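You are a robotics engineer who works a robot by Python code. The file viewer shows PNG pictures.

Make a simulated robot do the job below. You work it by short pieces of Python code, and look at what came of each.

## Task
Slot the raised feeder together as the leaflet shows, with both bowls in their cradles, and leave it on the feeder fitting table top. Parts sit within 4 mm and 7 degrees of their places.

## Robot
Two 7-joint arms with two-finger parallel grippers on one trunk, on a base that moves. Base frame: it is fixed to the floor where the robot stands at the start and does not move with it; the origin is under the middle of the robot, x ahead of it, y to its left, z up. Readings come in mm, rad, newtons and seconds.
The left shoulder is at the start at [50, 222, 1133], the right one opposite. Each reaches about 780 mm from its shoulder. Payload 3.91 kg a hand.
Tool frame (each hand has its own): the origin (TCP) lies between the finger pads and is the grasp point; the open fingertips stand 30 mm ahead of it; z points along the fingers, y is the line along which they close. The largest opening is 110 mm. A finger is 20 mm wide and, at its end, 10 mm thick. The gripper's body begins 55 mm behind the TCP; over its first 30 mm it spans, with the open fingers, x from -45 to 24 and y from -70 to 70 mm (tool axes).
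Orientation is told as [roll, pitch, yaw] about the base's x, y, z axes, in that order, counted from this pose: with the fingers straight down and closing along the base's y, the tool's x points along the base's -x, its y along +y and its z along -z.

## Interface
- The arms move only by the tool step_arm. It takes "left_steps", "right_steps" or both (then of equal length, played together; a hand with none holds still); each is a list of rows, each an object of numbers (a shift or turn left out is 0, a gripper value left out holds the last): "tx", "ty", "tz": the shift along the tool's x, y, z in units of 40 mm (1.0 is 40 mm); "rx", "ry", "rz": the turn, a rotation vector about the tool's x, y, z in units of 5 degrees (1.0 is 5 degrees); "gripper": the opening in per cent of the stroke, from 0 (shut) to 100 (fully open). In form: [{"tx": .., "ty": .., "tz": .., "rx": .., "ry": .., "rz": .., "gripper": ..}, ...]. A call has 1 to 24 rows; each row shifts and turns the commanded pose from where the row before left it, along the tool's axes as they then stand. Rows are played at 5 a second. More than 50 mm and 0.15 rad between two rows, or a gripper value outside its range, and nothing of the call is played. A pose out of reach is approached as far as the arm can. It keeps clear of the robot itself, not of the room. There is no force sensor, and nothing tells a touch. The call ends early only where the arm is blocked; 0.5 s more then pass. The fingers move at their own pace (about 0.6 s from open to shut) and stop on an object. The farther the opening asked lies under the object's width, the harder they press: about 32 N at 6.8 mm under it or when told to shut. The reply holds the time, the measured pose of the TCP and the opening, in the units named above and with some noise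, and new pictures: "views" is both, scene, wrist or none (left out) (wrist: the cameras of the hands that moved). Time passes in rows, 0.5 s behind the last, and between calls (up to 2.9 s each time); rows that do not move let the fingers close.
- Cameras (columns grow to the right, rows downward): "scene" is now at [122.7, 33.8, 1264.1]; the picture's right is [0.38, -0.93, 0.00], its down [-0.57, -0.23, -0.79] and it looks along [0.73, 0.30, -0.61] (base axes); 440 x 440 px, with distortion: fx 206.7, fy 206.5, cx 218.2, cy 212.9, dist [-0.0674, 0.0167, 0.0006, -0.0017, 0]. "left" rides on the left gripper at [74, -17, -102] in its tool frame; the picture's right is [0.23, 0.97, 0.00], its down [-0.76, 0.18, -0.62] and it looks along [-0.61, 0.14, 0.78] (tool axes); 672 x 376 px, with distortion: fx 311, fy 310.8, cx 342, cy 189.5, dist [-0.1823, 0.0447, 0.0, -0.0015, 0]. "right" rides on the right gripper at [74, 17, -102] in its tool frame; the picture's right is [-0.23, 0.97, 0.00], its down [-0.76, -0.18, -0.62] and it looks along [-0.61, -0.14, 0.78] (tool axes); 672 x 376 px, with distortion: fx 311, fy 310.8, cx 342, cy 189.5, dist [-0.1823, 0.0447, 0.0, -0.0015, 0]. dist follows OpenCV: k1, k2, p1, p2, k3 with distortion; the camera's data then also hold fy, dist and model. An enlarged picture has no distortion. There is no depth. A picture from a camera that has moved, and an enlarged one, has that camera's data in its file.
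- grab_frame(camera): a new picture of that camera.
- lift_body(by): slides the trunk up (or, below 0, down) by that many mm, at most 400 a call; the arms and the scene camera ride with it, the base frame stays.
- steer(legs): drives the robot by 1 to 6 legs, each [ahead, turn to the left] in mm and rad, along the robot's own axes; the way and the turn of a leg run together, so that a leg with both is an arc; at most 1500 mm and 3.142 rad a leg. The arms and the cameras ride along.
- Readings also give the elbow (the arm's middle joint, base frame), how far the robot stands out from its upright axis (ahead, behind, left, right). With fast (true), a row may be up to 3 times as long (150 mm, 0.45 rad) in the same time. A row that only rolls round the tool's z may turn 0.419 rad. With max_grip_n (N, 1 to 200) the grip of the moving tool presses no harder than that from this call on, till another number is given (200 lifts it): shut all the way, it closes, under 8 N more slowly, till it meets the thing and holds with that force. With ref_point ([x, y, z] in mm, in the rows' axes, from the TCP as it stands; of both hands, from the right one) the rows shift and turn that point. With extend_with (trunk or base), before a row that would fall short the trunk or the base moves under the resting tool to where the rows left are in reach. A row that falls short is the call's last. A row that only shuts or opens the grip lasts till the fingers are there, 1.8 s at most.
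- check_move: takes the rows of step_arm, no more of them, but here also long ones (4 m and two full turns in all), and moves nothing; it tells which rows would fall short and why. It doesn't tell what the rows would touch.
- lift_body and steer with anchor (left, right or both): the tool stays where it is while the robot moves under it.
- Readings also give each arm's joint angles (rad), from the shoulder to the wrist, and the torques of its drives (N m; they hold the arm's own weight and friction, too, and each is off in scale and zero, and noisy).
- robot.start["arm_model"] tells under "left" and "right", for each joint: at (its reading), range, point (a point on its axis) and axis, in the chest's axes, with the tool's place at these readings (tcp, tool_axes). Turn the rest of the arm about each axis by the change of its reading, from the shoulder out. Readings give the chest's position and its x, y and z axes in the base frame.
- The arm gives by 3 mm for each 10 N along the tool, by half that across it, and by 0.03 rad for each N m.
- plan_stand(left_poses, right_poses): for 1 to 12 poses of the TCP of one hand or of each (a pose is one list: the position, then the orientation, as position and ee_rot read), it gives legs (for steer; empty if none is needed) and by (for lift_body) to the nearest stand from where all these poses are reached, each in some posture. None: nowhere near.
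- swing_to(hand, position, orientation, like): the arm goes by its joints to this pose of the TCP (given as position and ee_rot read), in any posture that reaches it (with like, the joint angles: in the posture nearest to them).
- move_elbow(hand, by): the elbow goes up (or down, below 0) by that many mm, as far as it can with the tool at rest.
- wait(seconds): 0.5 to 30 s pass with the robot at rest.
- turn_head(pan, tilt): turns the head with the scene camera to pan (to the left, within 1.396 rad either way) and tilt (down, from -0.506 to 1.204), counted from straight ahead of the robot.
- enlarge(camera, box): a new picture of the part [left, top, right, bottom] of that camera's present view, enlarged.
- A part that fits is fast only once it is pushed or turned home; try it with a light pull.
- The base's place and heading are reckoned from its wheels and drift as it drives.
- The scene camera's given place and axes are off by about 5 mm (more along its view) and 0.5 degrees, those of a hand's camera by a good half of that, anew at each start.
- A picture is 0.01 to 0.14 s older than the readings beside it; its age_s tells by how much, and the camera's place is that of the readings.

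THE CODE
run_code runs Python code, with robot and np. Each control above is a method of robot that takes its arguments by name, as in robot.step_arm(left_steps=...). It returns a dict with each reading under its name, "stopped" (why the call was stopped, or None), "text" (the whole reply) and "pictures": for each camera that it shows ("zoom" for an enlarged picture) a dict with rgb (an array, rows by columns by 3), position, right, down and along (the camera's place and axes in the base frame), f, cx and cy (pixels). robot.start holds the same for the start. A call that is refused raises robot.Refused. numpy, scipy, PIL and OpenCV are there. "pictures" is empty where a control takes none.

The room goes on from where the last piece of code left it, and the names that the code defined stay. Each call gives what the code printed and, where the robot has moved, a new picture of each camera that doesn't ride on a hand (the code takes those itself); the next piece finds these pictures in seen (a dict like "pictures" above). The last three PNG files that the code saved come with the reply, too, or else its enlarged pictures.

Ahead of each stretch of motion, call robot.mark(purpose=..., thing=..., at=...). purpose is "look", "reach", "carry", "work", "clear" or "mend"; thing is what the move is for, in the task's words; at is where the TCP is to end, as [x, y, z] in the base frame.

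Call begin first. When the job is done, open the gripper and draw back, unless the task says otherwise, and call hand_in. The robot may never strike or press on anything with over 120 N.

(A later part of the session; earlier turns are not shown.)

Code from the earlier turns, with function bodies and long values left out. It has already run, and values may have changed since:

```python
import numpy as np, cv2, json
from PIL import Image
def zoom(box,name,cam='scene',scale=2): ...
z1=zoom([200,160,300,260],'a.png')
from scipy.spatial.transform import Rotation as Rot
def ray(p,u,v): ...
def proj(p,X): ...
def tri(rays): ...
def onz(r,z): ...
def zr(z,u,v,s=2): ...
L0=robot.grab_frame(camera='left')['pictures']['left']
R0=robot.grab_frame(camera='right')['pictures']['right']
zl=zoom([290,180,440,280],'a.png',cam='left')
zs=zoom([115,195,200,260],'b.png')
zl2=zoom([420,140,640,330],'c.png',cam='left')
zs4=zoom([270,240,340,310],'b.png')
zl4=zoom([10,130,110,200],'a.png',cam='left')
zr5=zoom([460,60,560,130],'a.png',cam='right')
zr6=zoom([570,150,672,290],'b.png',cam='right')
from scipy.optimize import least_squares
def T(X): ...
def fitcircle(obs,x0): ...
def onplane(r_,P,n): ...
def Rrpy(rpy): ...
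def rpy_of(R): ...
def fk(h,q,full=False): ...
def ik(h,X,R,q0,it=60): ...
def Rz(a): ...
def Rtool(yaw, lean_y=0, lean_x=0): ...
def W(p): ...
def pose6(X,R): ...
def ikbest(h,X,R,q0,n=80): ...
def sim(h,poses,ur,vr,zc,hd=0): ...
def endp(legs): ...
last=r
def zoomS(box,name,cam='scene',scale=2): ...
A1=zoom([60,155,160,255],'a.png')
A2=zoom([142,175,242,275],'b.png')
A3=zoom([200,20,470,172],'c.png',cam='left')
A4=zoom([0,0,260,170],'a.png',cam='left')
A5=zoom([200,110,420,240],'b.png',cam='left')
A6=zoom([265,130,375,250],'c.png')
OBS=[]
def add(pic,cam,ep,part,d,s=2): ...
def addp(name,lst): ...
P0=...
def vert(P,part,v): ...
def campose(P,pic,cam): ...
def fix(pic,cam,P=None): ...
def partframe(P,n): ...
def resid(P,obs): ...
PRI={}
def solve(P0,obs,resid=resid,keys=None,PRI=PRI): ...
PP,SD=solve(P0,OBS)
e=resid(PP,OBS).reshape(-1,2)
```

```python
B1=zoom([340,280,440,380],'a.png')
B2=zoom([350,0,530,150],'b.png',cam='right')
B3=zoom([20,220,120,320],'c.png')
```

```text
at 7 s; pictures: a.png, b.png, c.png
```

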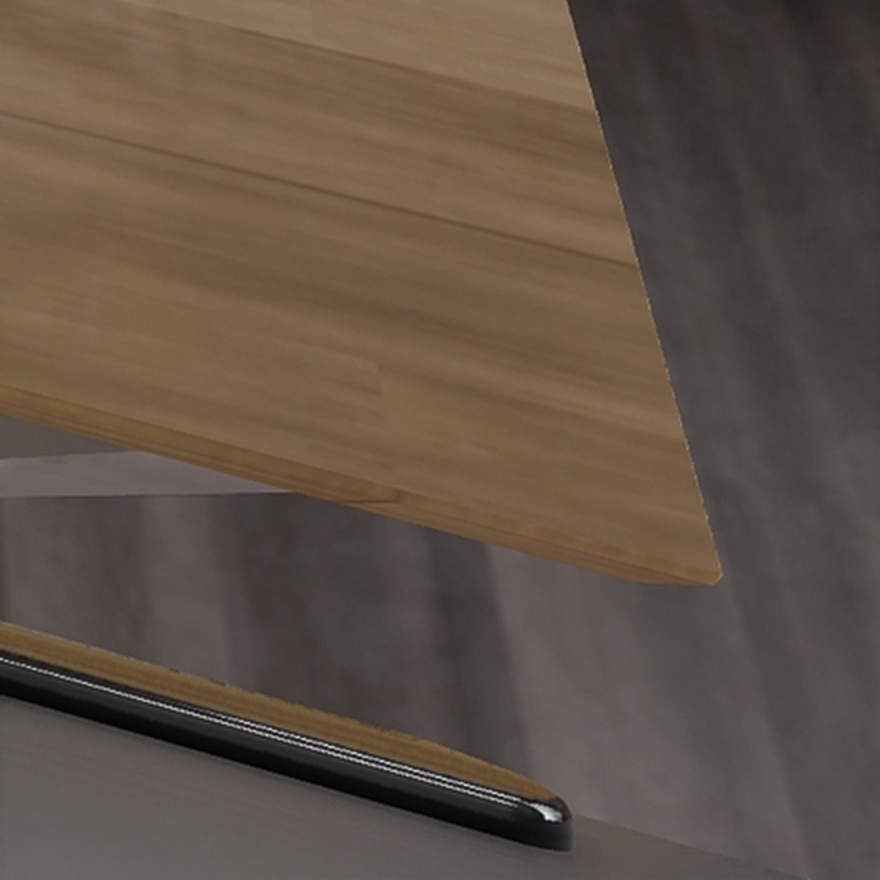

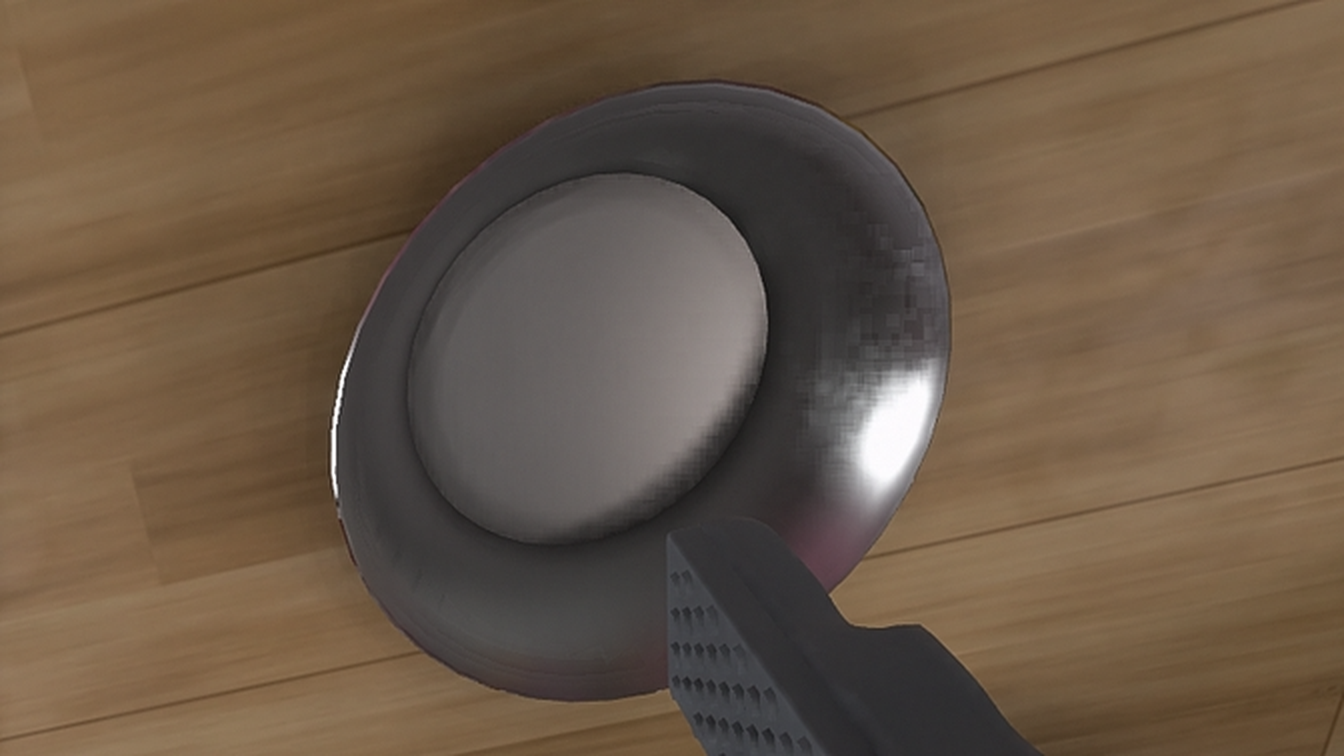

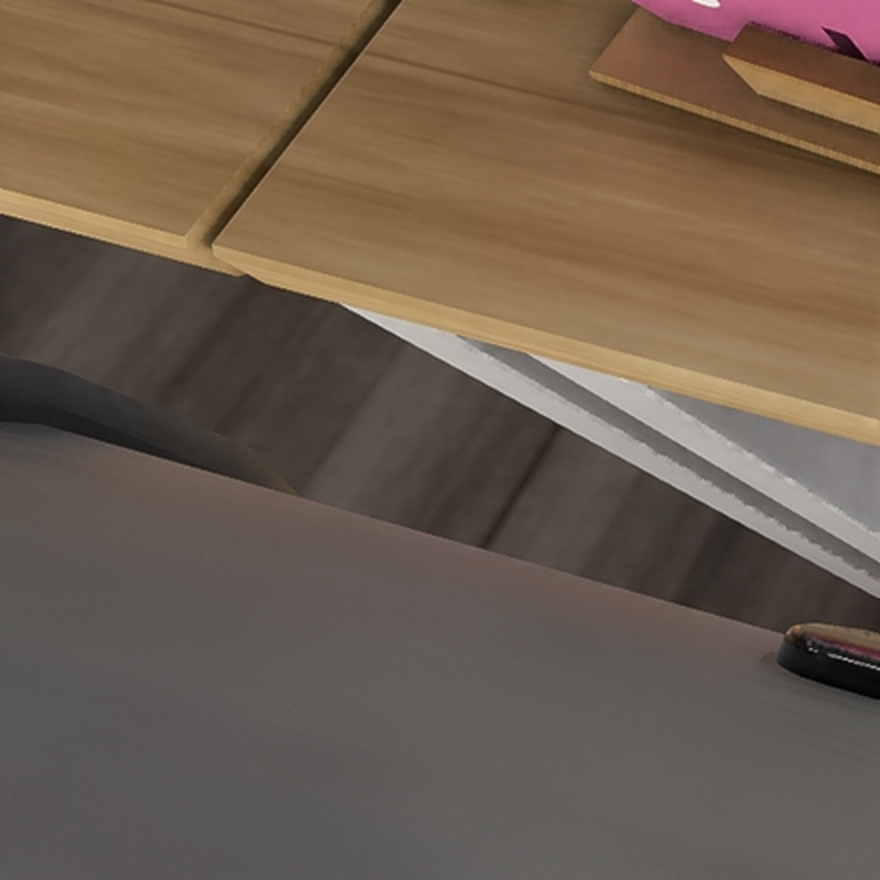

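```python
ZT=741
def zc(z,cam,u,v,s=2): return zr(fix(z,cam),u,v,s)
FR=onz(zc(B1,'scene',716,566),ZT);FL=onz(zc(B3,'scene',212,245),ZT)
ev=(FL-FR)/np.linalg.norm(FL-FR);eu=np.array([ev[1],-ev[0],0]);th=np.arctan2(eu[1],eu[0]);print(FR,FL,np.degrees(th))
big=[zc(A6,'scene',*p) for p in [(272,580),(297,508),(370,459),(450,451),(560,481),(670,561),(726,690),(700,762),(630,808),(560,817),(450,792),(350,722),(290,645)]]+[zc(B2,'right',*p) for p in [(329,450),(356,330),(440,203),(560,116),(710,80),(860,131),(940,255),(948,350),(912,485),(850,568),(640,695),(560,700),(440,662),(360,570)]]
xb,e=fitcircle(big,[750,140,790,80]);print('big rim',xb,e,T(xb[:3]))
bb=[zc(A6,'scene',*p) for p in [(310,617),(390,584),(480,607),(550,672),(567,730),(545,784)]]+[zc(B2,'right',*p) for p in [(407,390),(445,276),(530,196),(620,172),(720,207),(768,315),(730,440),(640,522),(550,545),(450,502)]]
xbb,e=fitcircle(bb,[750,140,745,55]);print('big floor',xbb,e,T(xbb[:3]))
Ro=Rz(np.radians(PP['odo2']))
def ep0(r_): return Ro@r_[0]+[PP['odo0'],PP['odo1'],0],Ro@r_[1]
sm=[zc(A6,'scene',*p) for p in [(110,165),(135,115),(220,89),(320,115),(380,165),(394,210),(368,255),(280,278),(190,258),(130,214)]]+[ep0(zc(z1,'scene',*p)) for p in [(182,195),(210,158),(290,140),(370,157),(417,202),(390,238),(310,254),(230,241)]]+[ep0(zc(zr6,'right',*p)) for p in [(980,640),(1020,577),(1130,521),(1270,488),(1300,592),(1200,645),(1070,672),(1000,665)]]
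xs,e=fitcircle(sm,[950,280,790,64]);print('small rim',xs,e,T(xs[:3]))
for n,r_ in dict(boardFR=zc(A2,'scene',710,866),boardBR=zc(A2,'scene',851,420),leaf=zc(A2,'scene',790,48)).items():print(n,T(onz(r_,ZT)))
for n in('pink','yel','green'):print(n,T(partframe(PP,n)[0]))
print('robot',T(np.array([263.8,240.2,0])))

def cur(h,r=None):
    r=r or last
    return np.array(r[h+'_position'],float),Rrpy(r[h+'_ee_rot'])
from scipy.spatial.transform import Slerp
from scipy.interpolate import CubicSpline,PchipInterpolator
def rows_from(poses,grips=None):
    rows=[]
    for i in range(1,len(poses)):
        (x0,r0),(x1,r1)=poses[i-1],poses[i]
        d=r0.T@(x1-x0)/40;w=np.degrees(Rot.from_matrix(r0.T@r1).as_rotvec())/5
        row=dict(zip(('tx','ty','tz','rx','ry','rz'),[round(float(v),5) for v in np.r_[d,w]]))
        if grips is not None and grips[i] is not None: row['gripper']=float(grips[i])
        rows.append(row)
    return rows
def path(wps,n=None,vmax=42,wmax=0.125,ease=True):
    # smooth path through waypoints [(X,R),...]
    X=np.array([w[0] for w in wps],float);Rs=Rot.from_matrix([w[1] for w in wps])
    ang=np.array([(Rs[i].inv()*Rs[i+1]).magnitude() for i in range(len(wps)-1)])
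    seg=np.maximum(np.maximum(np.linalg.norm(np.diff(X,axis=0),axis=1)/vmax,ang/wmax),1e-3)
    t=np.r_[0,np.cumsum(seg)];cs=PchipInterpolator(t,X);sl=Slerp(t,Rs)
    m=n or max(1,int(np.ceil(t[-1]))+(1 if ease and t[-1]>1.5 else 0))
    while True:
        w=np.ones(m)
        if ease and m>=3: w[0]=w[-1]=0.5
        tt=np.minimum(np.r_[0,np.cumsum(w)]/w.sum()*t[-1],t[-1])
        P=[(cs(a),sl(a).as_matrix()) for a in tt]
        ok=all(np.linalg.norm(P[i+1][0]-P[i][0])<49 and Rot.from_matrix(P[i][1].T@P[i+1][1]).magnitude()<0.147 for i in range(m))
        if ok or n: return P
        m+=1
gC,gR=partframe(PP,'green');gR=Rz(np.radians(PP['green_a']))
LEAN=50
Rg=Rtool(PP['green_a']-90,LEAN);Xg=gC+gR@np.array([0,5,124.4-15])
Xpre=Xg+np.array([0,0,62])+gR@np.array([0,-30,0])
x0,r0=cur('right')
Pth=path([(x0,r0),(Xpre,Rg)]);print(len(Pth),Xg,Xpre)
r=robot.check_move(right_steps=rows_from(Pth+[(Xg,Rg)]));print(r['text'])
```

```text
[ 536.9 -131.4  741. ] [361.5 781.8 741. ] 10.873073441176324
big rim [746.2 123.6 792.7  78.8] 1.8972265524447778 [253.7 210.9 792.7]
big floor [746.3 124.2 737.4  52.4] 0.5277095305754358 [253.9 211.5 737.4]
small rim [915.8 266.7 807.   61.2] 13.920576049374112 [447.3 319.5 807. ]
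boardFR [ 51.8 449.7 741. ]
boardBR [201.2 438.3 741. ]
leaf [351.1 489.3 741. ]
pink [105.1 746.3 745. ]
yel [ 88.4 537.2 745. ]
green [185.7 621.9 745. ]
robot [-198.1  416.4    0. ]
17 [601.3 519.3 854.4] [604.7 489.5 916.4]
every row is in reach
at 7 s; pictures: scene
```

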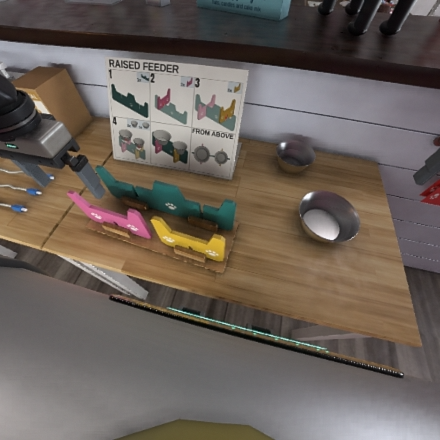

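```python
CMD={'left':cur('left'),'right':cur('right')}
def rep(r,hs=('left','right')):
    for h in hs:
        X,R=cur(h,r);Xc,Rc=CMD[h]
        print(h,'pos',X,'T',T(X),'err',X-Xc,'rot err',np.array2string(np.degrees(Rot.from_matrix(R@Rc.T).as_rotvec()),precision=2),'w',r[h+'_width'],'elbowT',T(np.array(r[h+'_elbow'])))
        print('   q',r[h+'_joint angles'],'tq',r[h+'_joint torques'])
    print('t',r['t'],'stopped',r['stopped'],'chest',r['chest position'])
def play(right=None,left=None,gr=None,gl=None,views=None,**kw):
    # right/left: pose lists that start at the commanded pose
    global last
    a={}
    for h,P,g in(('right',right,gr),('left',left,gl)):
        if P is None: continue
        if g is not None and np.isscalar(g): g=[None]+[g]*(len(P)-1)
        a[h+'_steps']=rows_from(P,g)
    if views:a['views']=views
    r=robot.step_arm(**a,**kw);last=r
    for h,P in(('right',right),('left',left)):
        if P is not None: CMD[h]=P[-1]
    extra=[l for l in r['text'].split('\n') if not any(l.startswith(k) for k in('t:','left_','right_','trunk','robot x','stands','chest','head'))]
    if extra:print(extra)
    rep(r,[h for h,P in(('right',right),('left',left)) if P is not None])
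    return r
def fl(X): return [round(float(v),1) for v in X]
robot.mark(purpose='reach',thing='green long panel of the raised feeder',at=fl(Xg))
g=[None]+list(np.linspace(100,40,len(Pth)-1))
r=play(right=Pth,gr=g)
C1=robot.grab_frame(camera='right')['pictures']['right']
Image.fromarray(C1['rgb']).resize((1344,752),Image.LANCZOS).save('r.png')
```

```text
["right joints allow a turn about the tool's z of: [3.491, -4.538]"]
right pos [603.1 490.3 915. ] T [182.3 598.  915. ] err [-1.6  0.8 -1.4] rot err [0.17 0.17 0.05] w 44.0 elbowT [ 127.9  164.1 1024.7]
   q [1.197, 0.154, -1.48, 1.67, -1.927, 0.759, -0.01] tq [8.88, -1.82, 6.11, 2.34, -0.02, -0.73, -0.08]
t 11.0 stopped None chest [263.6, 239.1, 1130.8]
at 11 s; pictures: scene, r.png
```

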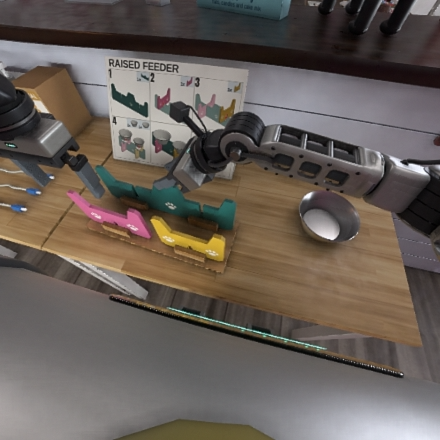

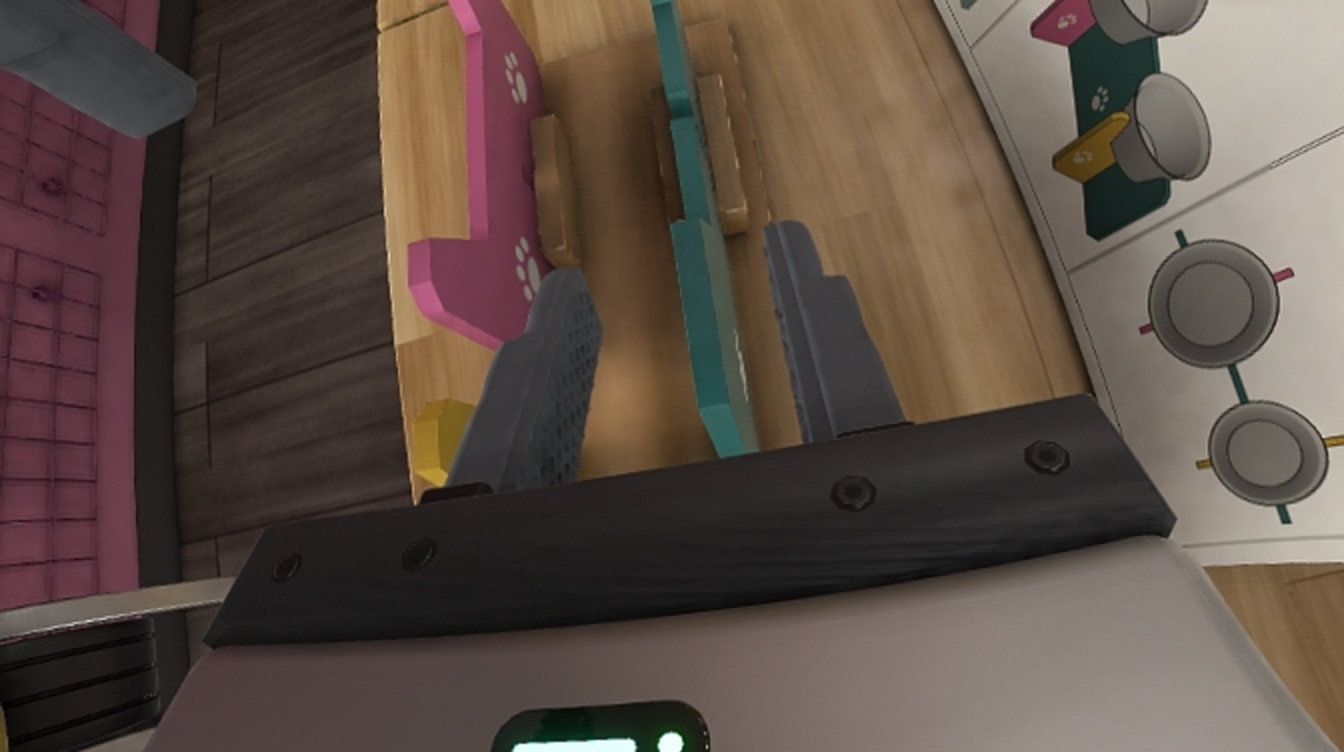

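```python
def edges_model(P):
    E={}
    order={'pink':['Lbo','Lbu','Lch','Lto','Lti','Lcr','Rcr','Rti','Rto','Rch','Rbu','Rbo','Lbo'],'green':['Lbo','Lbu','Lch','Lto','Lti','Lcr','PcL','PbL','PbR','PcR','HLb','HLt','HRt','HRb','YcL','YbL','YbR','YcR','Rcr','Rti','Rto','Rch','Rbu','Rbo','Lbo']}
    order['yel']=order['pink']
    for n in order:E[n]=[vert(P,n,v) for v in order[n]]
    return E
def overlay(z,cam,frames,name,scale=2,P=None,pts=None):
    P=P or PP;q=fix(z,cam,P);im=np.array(Image.fromarray(z['rgb']).resize((z['rgb'].shape[1]*scale,z['rgb'].shape[0]*scale),Image.LANCZOS)).copy()
    E=edges_model(P)
    for n,(c,R) in frames.items():
        for side in(-1,1):
            for s,h in E[n]:
                X=c+R@np.array([side*P['t']/2,s,h])
                if (X-q['position'])@q['along']<20: continue
                uv=(proj(q,X)[0]+.5)*scale-.5
                if np.abs(uv).max()<5000: cv2.circle(im,(int(round(uv[0])),int(round(uv[1]))),2,(255,0,0) if side<0 else (0,255,255),-1)
    for X in (pts if pts is not None else []):
        uv=(proj(q,X)[0]+.5)*scale-.5
        if np.abs(uv).max()<5000: cv2.circle(im,(int(round(uv[0])),int(round(uv[1]))),2,(0,255,0),-1)
    Image.fromarray(im).save(name)
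C2=zoom([190,100,430,235],'a.png',cam='right')
C3=zoom([200,0,400,125],'b.png',cam='right')
Xr,Rr=cur('right')
tips=[Xr+Rr@np.array([a,b*22,30]) for a in(-10,10) for b in(-1,1)]
overlay(C2,'right',{n:partframe(PP,n) for n in('pink','yel','green')},'c.png',pts=tips)
```

```text
at 11 s; pictures: a.png, b.png, c.png
```

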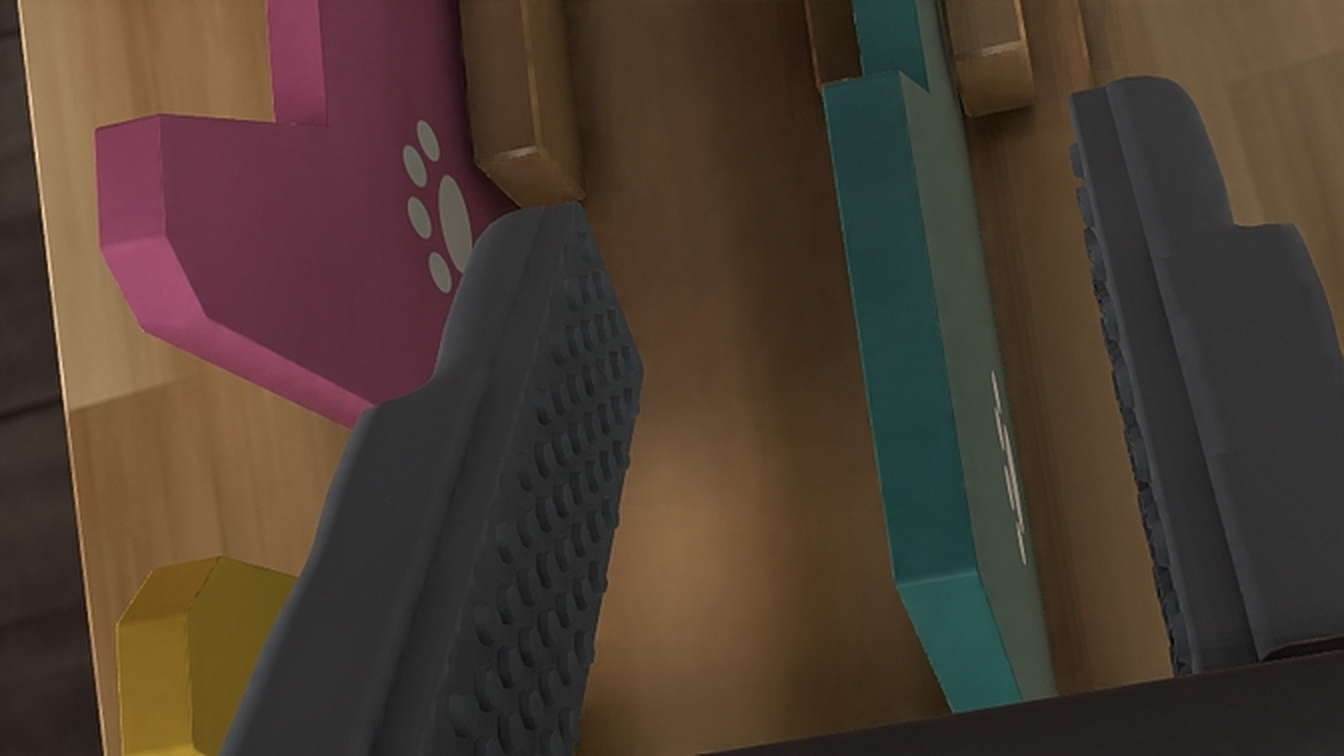

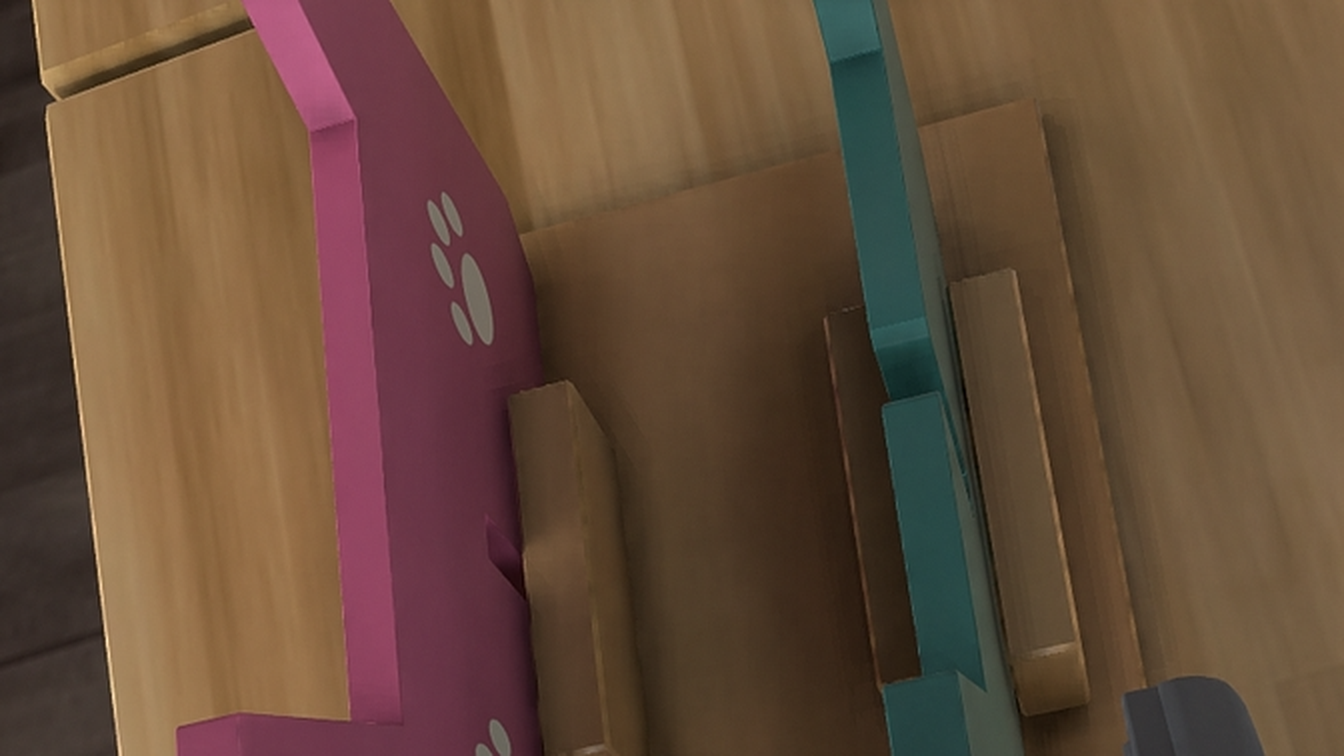

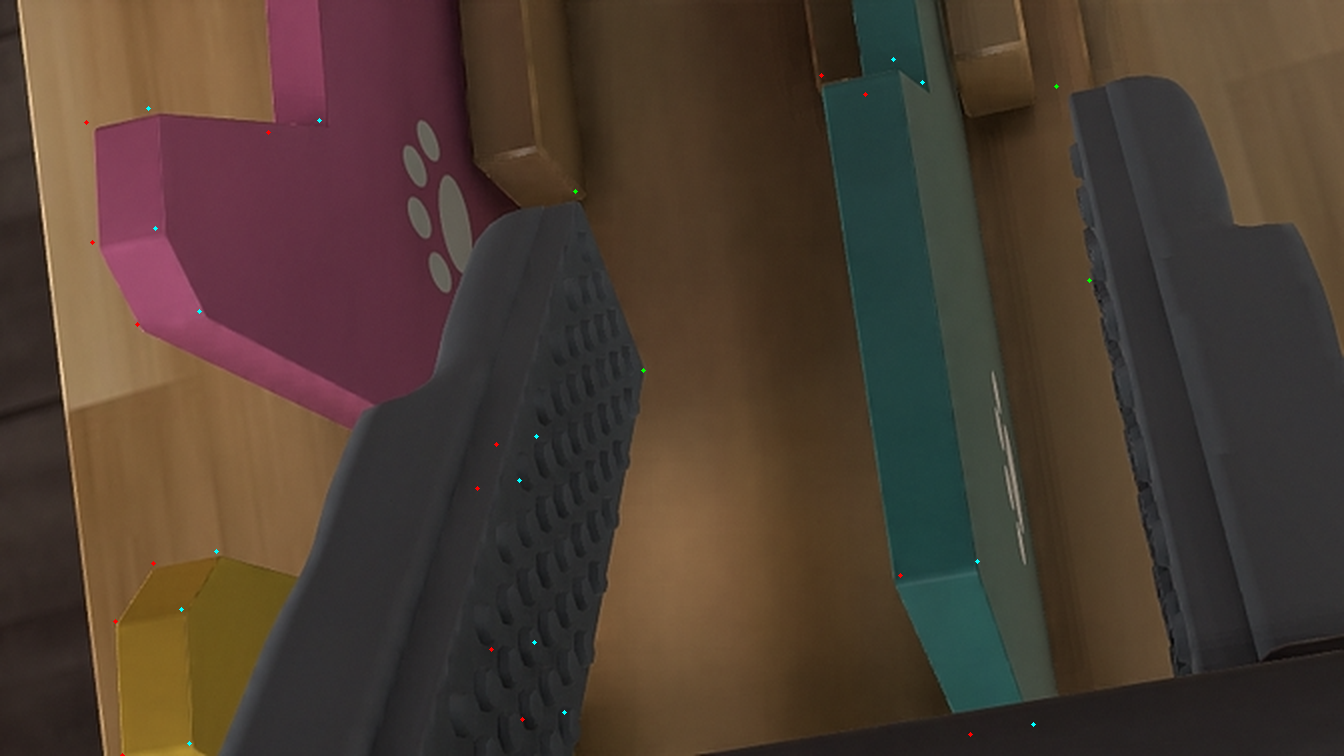

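```python
add(C2,'right',1,'green',{'HLt':[(822,86),(898,71)],'HRt':[(896,583),(977,572)],'HLb':[None,(929,93)]})
add(C2,'right',1,'pink',{'Rti':[(95,129),(160,114)],'Rto':[(100,247),(167,234)],'Rch':[(143,329),(207,317)],'Rcr':[None,(327,126)]})
add(C2,'right',1,'yel',{'Lch':[(153,569),(220,556)],'Lto':[(118,623),(190,612)]})
add(C3,'right',1,'pink',{'Lcr':[(309,132),(355,120)],'Lpaw':[None,(477,299)]})
add(C3,'right',1,'green',{'Lcr':[(830,62),(879,51)],'PcR':[(882,404),(938,392)],'PcL':[(869,331),(925,317)]})
D1=zoom([190,90,270,150],'a.png',cam='left')
D2=zoom([420,140,500,200],'b.png',cam='left')
D3=zoom([150,130,230,210],'c.png')
poseL1=cur('left');poseR2=cur('right')
```

```text
at 11 s; pictures: a.png, b.png, c.png
```

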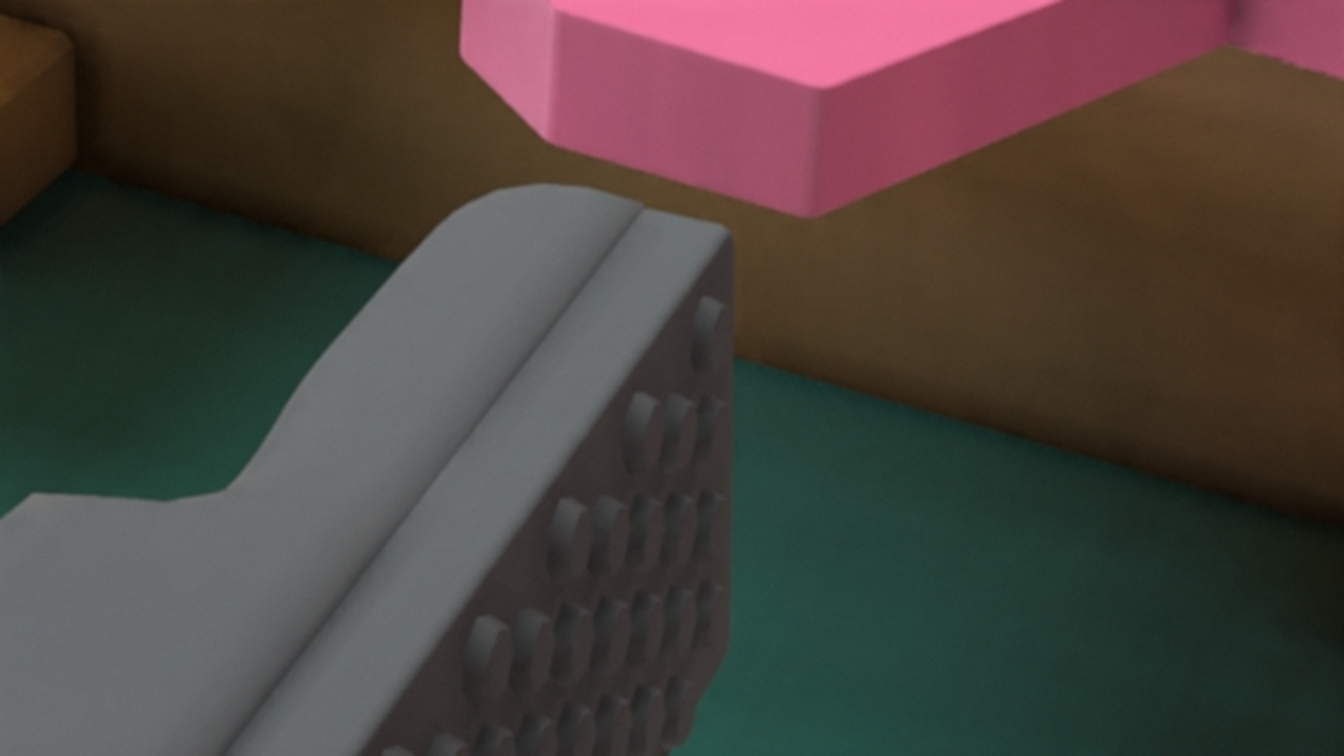

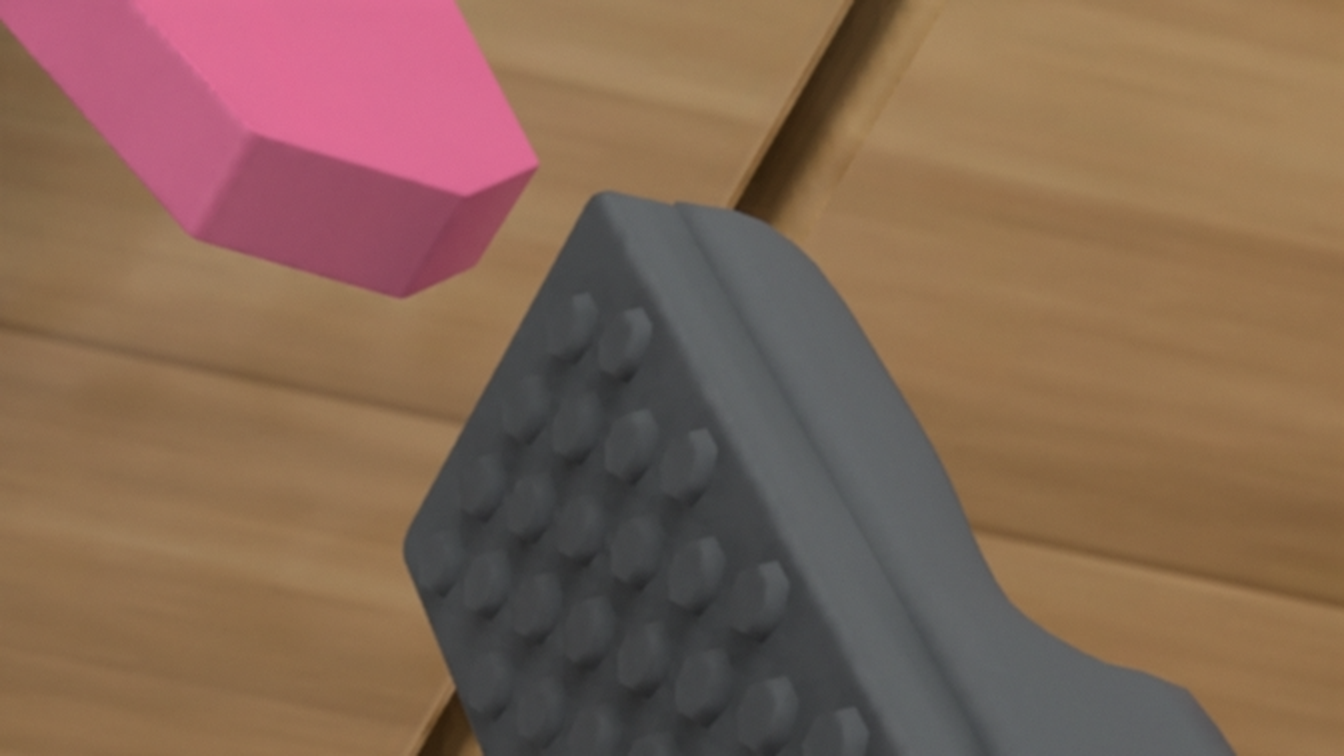

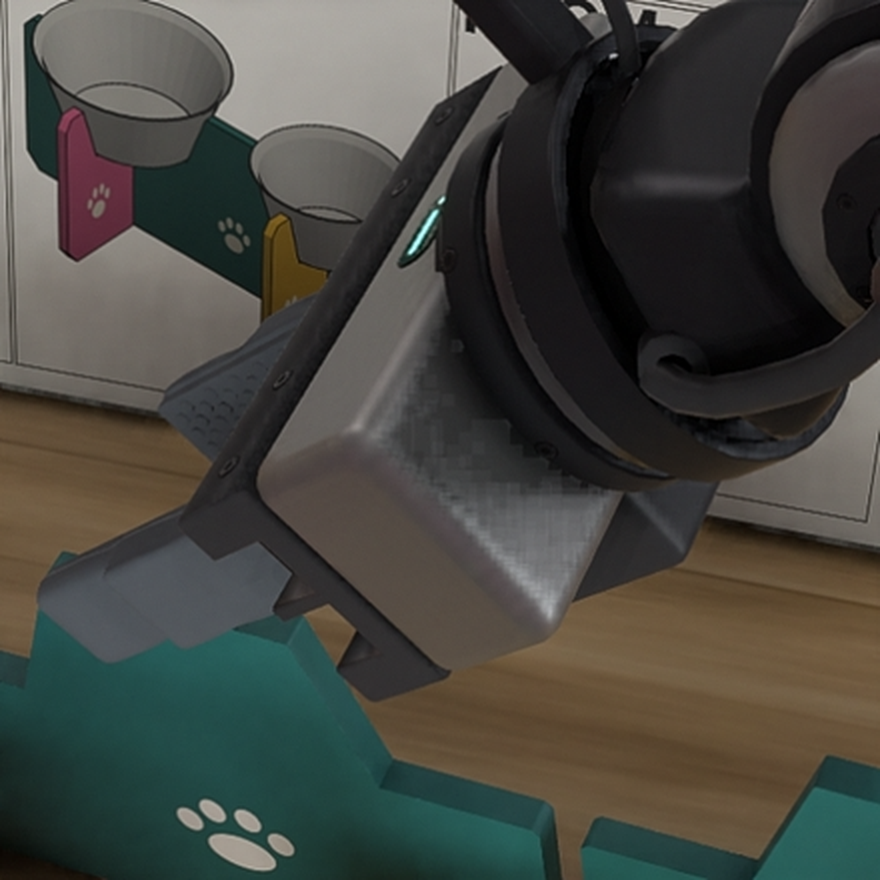

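```python
def camintool(pic,pose):
    X,R=pose;Rc=np.array([pic['right'],pic['down'],pic['along']]).T
    return R.T@(pic['position']-X),R.T@Rc
np.set_printoptions(precision=3)
for p,ps in((C2,poseR2),(R0,cur('right',robot.start)),(D1,poseL1),(L0,cur('left',robot.start))):
    a,b=camintool(p,ps);print(a,b.T.ravel())
np.set_printoptions(precision=1)
def nomcam(h):
    L=[camintool(C2,poseR2),camintool(R0,cur('right',robot.start)),camintool(D1,poseL1),camintool(L0,cur('left',robot.start))]
    M=np.diag([1,-1,1.]);N=np.diag([-1,1,1.])
    ps=[L[0][0],L[1][0],M@L[2][0],M@L[3][0]];Rs=[L[0][1],L[1][1],M@L[2][1]@N,M@L[3][1]@N]
    p=np.mean(ps,0);R=Rot.from_matrix(Rs).mean().as_matrix()
    return (p,R) if h=='right' else (M@p,M@R@N)
NOM={h:nomcam(h) for h in('left','right')}
def toolpose(pic,h):
    Rc=np.array([pic['right'],pic['down'],pic['along']]).T;U,_,Vt=np.linalg.svd(Rc);Rc=U@Vt
    R=Rc@NOM[h][1].T;return pic['position']-R@NOM[h][0],R
FOBS=[(C2,'right',toolpose(C2,'right'),44,1,-1,(581,200)),(C2,'right',toolpose(C2,'right'),44,-1,-1,(644,371)),(C2,'right',toolpose(C2,'right'),44,1,1,(1070,94)),
 (D1,'left',toolpose(D1,'left'),110.1,1,-1,(733,226)),(D1,'left',toolpose(D1,'left'),110.1,-1,-1,(731,650)),(D2,'left',toolpose(D2,'left'),110.1,1,1,(598,188)),(D2,'left',toolpose(D2,'left'),110.1,-1,1,(401,547)),
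 (D3,'scene',poseR2,44,1,1,(158,408))]
def fres(P):
    out=[]
    for pic,cam,(X,R),w,a,b,uv in FOBS:
        q=fix(pic,cam,P);e=proj(q,X+R@np.array([a*(10+P['fx']),b*(w/2+P['fd']),30+P['fz']]))[0]-((np.array(uv)+.5)/2-.5)
        out+=list(e*(700/pic['f']) if pic['f']>700 else e)
    return np.array(out)
PP.update(fx=0,fd=0.5,fz=0);PRI.update(fx=.5,fd=.7,fz=.7)
PP,SD=solve(PP,OBS,resid=lambda P,o:np.r_[resid(P,o),fres(P)])
print({k:(round(float(PP[k]),2),round(float(SD[k]),2)) for k in PP})
e=resid(PP,OBS).reshape(-1,2);print('rms',e.std(),fres(PP))
for ob,ee in zip(OBS,e):
    if np.hypot(*ee)>2.5:print(ob['cam'],ob['ep'],ob['part'],ob['v'],ob['side'],ee)
```

```text
[  74.22    18.432 -103.14 ] [-0.228  0.974 -0.002 -0.762 -0.18  -0.622 -0.606 -0.14   0.783]
[  74.7     16.418 -103.519] [-0.228  0.974  0.    -0.762 -0.178 -0.622 -0.606 -0.142  0.783]
[  75.012  -16.806 -102.117] [ 0.226  0.974  0.    -0.762  0.177 -0.623 -0.607  0.14   0.782]
[  75.118  -18.125 -103.1  ] [ 0.227  0.974 -0.    -0.762  0.177 -0.623 -0.607  0.141  0.782]
{'t': (8.42, 0.07), 'hf': (79.71, 0.34), 'ht': (124.26, 0.33), 'hc': (116.2, 0.35), 'hb': (11.98, 0.34), 'hs': (39.42, 0.36), 'hp': (34.12, 0.35), 'hgs': (40.36, 0.53), 'hgp': (33.68, 0.87), 'cw': (6.62, 0.11), 'sw': (4.55, 0.15), 'gp': (4.11, 0.27), 'pink_ch': (97.62, 0.17), 'pink_to': (89.74, 0.17), 'pink_ti': (74.12, 0.15), 'pink_cr': (55.74, 0.12), 'pink_bo': (86.3, 0.3), 'pink_paw': (55.12, 0.26), 'yel_ch': (81.79, 0.15), 'yel_to': (73.86, 0.16), 'yel_ti': (58.52, 0.15), 'yel_cr': (43.69, 0.14), 'yel_bo': (69.85, 0.21), 'yel_paw': (55.13, 0.19), 'pink_ht': (0.27, 0.18), 'pink_hf': (-0.05, 0.26), 'gP': (102.55, 0.2), 'gY': (-87.08, 0.21), 'gHL': (28.65, 0.11), 'gpaw': (0.3, 0.62), 'gL': (1.99, 0.23), 'gR': (3.15, 0.21), 'hh': (-0.15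, 0.25), 'scene0': (4.74, 0.73), 'scene1': (4.03, 0.66), 'scene2': (-4.17, 0.72), 'scene3': (0.12, 0.08), 'scene4': (0.56, 0.07), 'scene5': (0.2, 0.04), 'left0': (-0.91, 0.19), 'left1': (-1.12, 0.34), 'left2': (-1.58, 0.52), 'left3': (0.1, 0.07), 'left4': (-0.23, 0.05), 'left5': (-0.34, 0.04), 'right0': (1.93, 0.29), 'right1': (1.51, 0.36), 'right2': (-2.27, 0.62), 'right3': (-0.2, 0.09), 'right4': (-0.27, 0.09), 'right5': (-0.17, 0.06), 'odo0': (-3.05, 0.85), 'odo1': (-1.17, 0.89), 'odo2': (0.76, 0.09), 'pink_x': (500.24, 0.29), 'pink_y': (619.78, 0.18), 'pink_a': (6.28, 0.06), 'pink_l': (0.11, 0.12), 'yel_x': (522.68, 0.27), 'yel_y': (411.37, 0.31), 'yel_a': (6.26, 0.09), 'yel_l': (0.24, 0.13), 'green_x': (602.4, 0.31), 'green_y': (512.62, 0.24), 'green_a': (6.25, 0.05), 'green_l': (0.04, 0.13), 'zb': (745.93, 0.49), 'knotbot0': (519.69, 1.11), 'knotbot1': (-60.24, 0.6), 'knotbot2': (713.21, 0.87), 'knottop0': (519.77, 1.1), 'knottop1': (-60.44, 0.59), 'knottop2': (737.09, 0.85), 'fx': (-0.27, 0.1), 'fd': (0.69, 0.16), 'fz': (-0.39, 0.33)}
rms 0.6815907773670272 [-0.2 -0.5  0.6 -0.3  0.1  0.3  0.   0.1 -0.6  0.1  0.   0.  -0.   0.2 -1.3  1. ]
left 1 pink Rcr 1 [-2.5 -1. ]
left 1 yel Lbo -1 [3.4 1.2]
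left 1 green PcR -1 [2.5 0.4]
scene 0 pt knottop 0 [0.3 2.6]
at 11 s; pictures: none, as the robot has not moved
```

```python
ZT=742
def sync(h):
    CMD[h]=cur(h)
sync('right')
gC=partframe(PP,'green')[0];gR=Rz(np.radians(PP['green_a']))
Rg=Rtool(PP['green_a']-90,LEAN);Xg=gC+gR@np.array([0,5,124.2-15]);print(Xg)
robot.mark(purpose='reach',thing='green long panel of the raised feeder',at=fl(Xg))
Pth=path([CMD['right'],(Xg,Rg)],n=4)
Pth=Pth+[Pth[-1],Pth[-1]]
r=play(right=Pth,gr=[None,40,36,32,28,None,0])
E1=robot.grab_frame(camera='right')['pictures']['right']
overlay(E1,'right',{n:partframe(PP,n) for n in('pink','yel','green')},'r.png')
E2=zoom([150,150,250,250],'s.png')
```

```text
[601.9 517.6 855.1]
["right joints allow a turn about the tool's z of: [3.491, -4.538]"]
right pos [603.6 515.8 854.5] T [187.6 623.  854.5] err [ 1.7 -1.8 -0.6] rot err [-0.05  0.11  0.18] w 8.6 elbowT [ 120.1  196.2 1003.9]
   q [1.114, 0.056, -1.559, 1.482, -1.946, 0.649, -0.099] tq [8.85, -1.67, 5.95, 2.54, -0.06, -0.63, -0.17]
t 12.6 stopped None chest [264.0, 240.2, 1131.9]
at 13 s; pictures: scene, r.png, s.png
```

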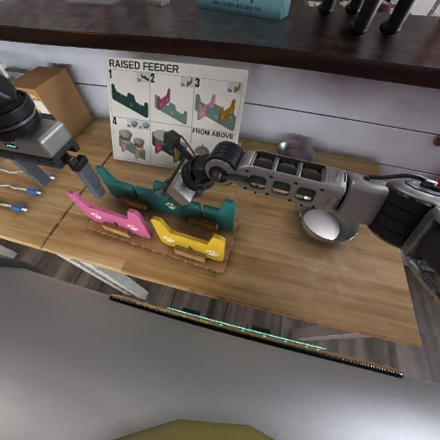

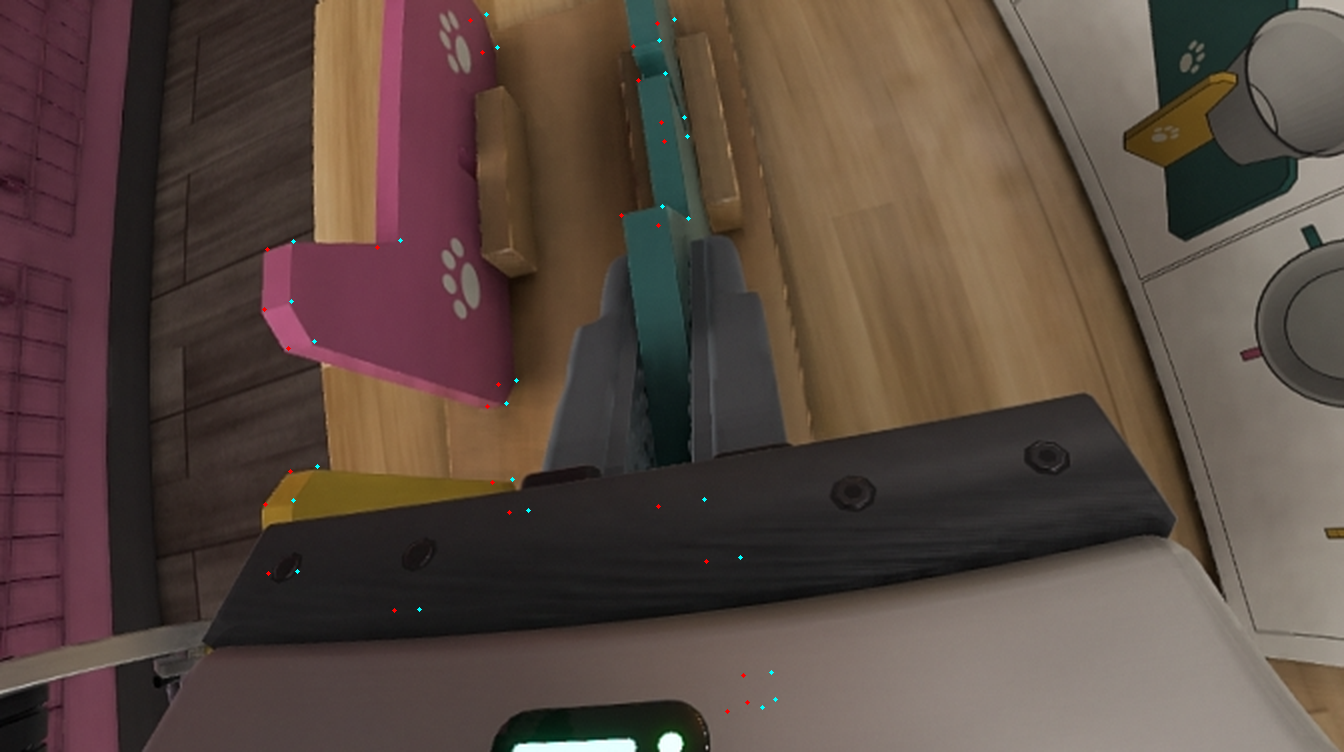

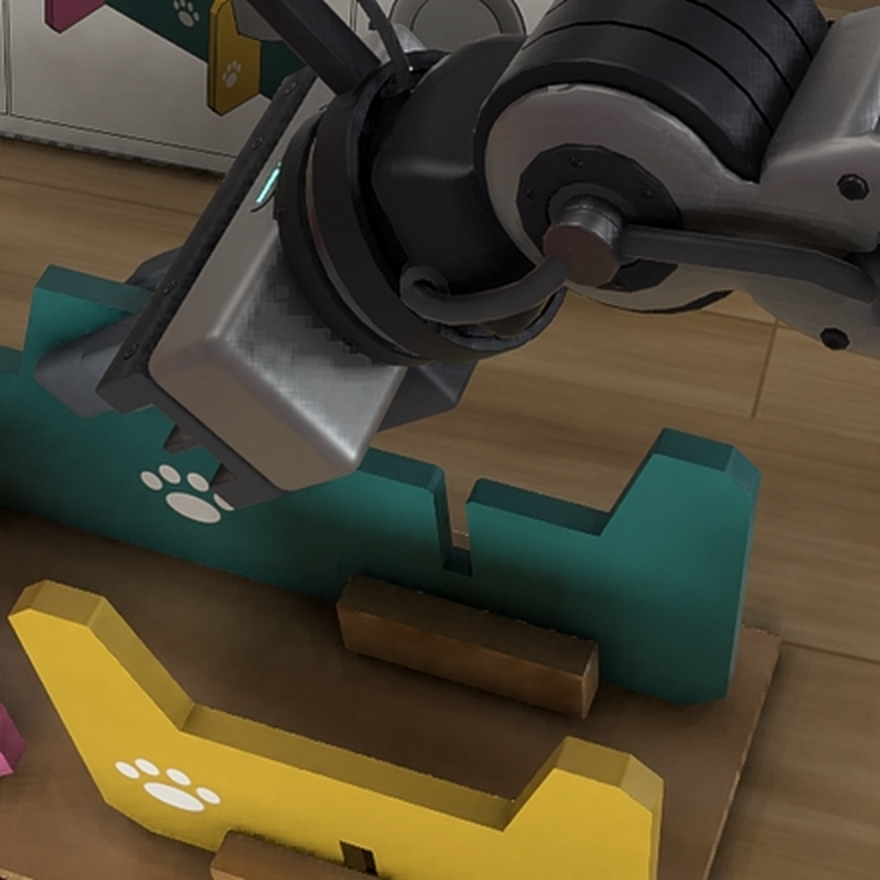

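```python
tp=toolpose(E1,'right');print(tp[0],cur('right')[0],np.degrees(Rot.from_matrix(tp[1]@Rg.T).as_rotvec()))
# refit table frame with the refined cameras
FR=onz(zc(B1,'scene',716,566),ZT);FL=onz(zc(B3,'scene',212,245),ZT)
ev=(FL-FR)/np.linalg.norm(FL-FR);eu=np.array([ev[1],-ev[0],0]);th=np.arctan2(eu[1],eu[0]);THD=np.degrees(th);print(FR,FL,THD)
print('FL corner',tri([zc(B3,'scene',212,245),zc(C3,'right',48,106)]))
big=[zc(A6,'scene',*p) for p in [(272,580),(297,508),(370,459),(450,451),(560,481),(670,561),(726,690),(700,762),(630,808),(560,817),(450,792),(350,722),(290,645)]]+[zc(B2,'right',*p) for p in [(329,450),(356,330),(440,203),(560,116),(710,80),(860,131),(940,255),(948,350),(912,485),(850,568),(640,695),(560,700),(440,662),(360,570)]]
xb,e=fitcircle(big,[750,140,790,80]);print('big rim',xb,e,T(xb[:3]))
bb=[zc(A6,'scene',*p) for p in [(310,617),(390,584),(480,607),(550,672),(567,730),(545,784)]]+[zc(B2,'right',*p) for p in [(407,390),(445,276),(530,196),(620,172),(720,207),(768,315),(730,440),(640,522),(550,545),(450,502)]]
xbb,e=fitcircle(bb,[750,140,745,55]);print('big floor',xbb,e,T(xbb[:3]))
Ro=Rz(np.radians(PP['odo2']))
def ep0(r_): return Ro.T@(r_[0]-[PP['odo0'],PP['odo1'],0]),Ro.T@r_[1]
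sm=[zc(A6,'scene',*p) for p in [(110,165),(135,115),(220,89),(320,115),(380,165),(394,210),(368,255),(280,278),(190,258),(130,214)]]+[ep0(zc(z1,'scene',*p)) for p in [(182,195),(210,158),(290,140),(370,157),(417,202),(390,238),(310,254),(230,241)]]+[ep0(zc(zr6,'right',*p)) for p in [(980,640),(1020,577),(1130,521),(1270,488),(1300,592),(1200,645),(1070,672),(1000,665)]]
xs,e=fitcircle(sm,[950,280,790,64]);print('small rim',xs,e,T(xs[:3]))
CMD['right']=((tp[0]+cur('right')[0])/2+[0,0,0.7],Rg)
X0=CMD['right'][0]
RgP=Rtool(THD-90,LEAN);XgP=W([113,220,X0[2]-(PP['zb']-ZT)])
d=XgP-X0;d[2]=0
up=np.array([0,0,1.])
Rmid=lambda s:Rtool(PP['green_a']-90+s*(THD-PP['green_a']),LEAN)
P1=[CMD['right'],(X0+up*12,Rg),(X0+up*34,Rg)]+path([(X0+up*34,Rg),(X0+up*60+d*0.05,Rmid(.05)),(X0+up*62+d*0.5,Rmid(.5)),(X0+up*52+d*0.92,Rmid(.92)),(XgP+up*14,RgP)],vmax=38)[1:]
print(len(P1));print(robot.check_move(right_steps=rows_from(P1))['text'])
```

```text
[603.2 515.4 855.3] [603.6 515.8 854.5] [-0.2  0.2  0.2]
[ 535.6 -132.9  742. ] [363.  780.2 742. ] 10.70570695244775
FL corner (array([363. , 783.1, 739.3]), [0.2, 0.2])
big rim [745.1 122.1 794.5  78.6] 1.7386918374621985 [253.2 211.7 794.5]
big floor [745.3 122.6 739.3  52.2] 0.7466399861287485 [253.5 212.1 739.3]
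small rim [940.  256.8 796.3  62.4] 2.682139688629107 [469.7 307.8 796.3]
16
every row is in reach
at 13 s; pictures: scene
```

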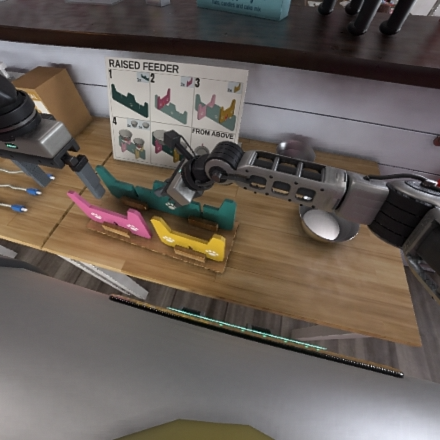

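```python
robot.mark(purpose='carry',thing='green long panel of the raised feeder',at=fl(XgP))
r=play(right=P1)
F1=robot.grab_frame(camera='right')['pictures']['right']
def held(h,pose,ref):
    # ref=(c_in_tool,R_in_tool)
    return pose[0]+pose[1]@ref[0],pose[1]@ref[1]
def mkref(pose,frame): return pose[1].T@(frame[0]-pose[0]),pose[1].T@frame[1]
gref=mkref(tp,partframe(PP,'green'));print(gref[0],gref[1])
fr={'green':held('right',toolpose(F1,'right'),gref)}
overlay(F1,'right',fr,'r.png')
F2=zoom([215,205,325,315],'s.png');overlay(F2,'scene',fr,'s.png')
F3=zoom([295,225,405,335],'s2.png');overlay(F3,'scene',fr,'s2.png')
```

```text
["right joints allow a turn about the tool's z of: [4.363, -1.571]"]
right pos [605.3 104.9 866.5] T [112.6 220.7 866.5] err [-0.5  0.6  0.8] rot err [-0.23 -0.2  -0.01] w 8.6 elbowT [ -94.4  -93.7 1095. ]
   q [0.883, 1.415, -1.37, 2.128, -1.016, 0.771, -1.339] tq [5.42, 2.53, 5.23, 2.46, 0.96, -0.17, -0.05]
t 16.2 stopped None chest [263.2, 241.0, 1132.2]
[-85.3  -0.6  68.6] [[ 0.   0.6  0.8]
 [ 1.   0.  -0. ]
 [-0.   0.8 -0.6]]
at 16 s; pictures: scene, r.png, s.png, s2.png
```

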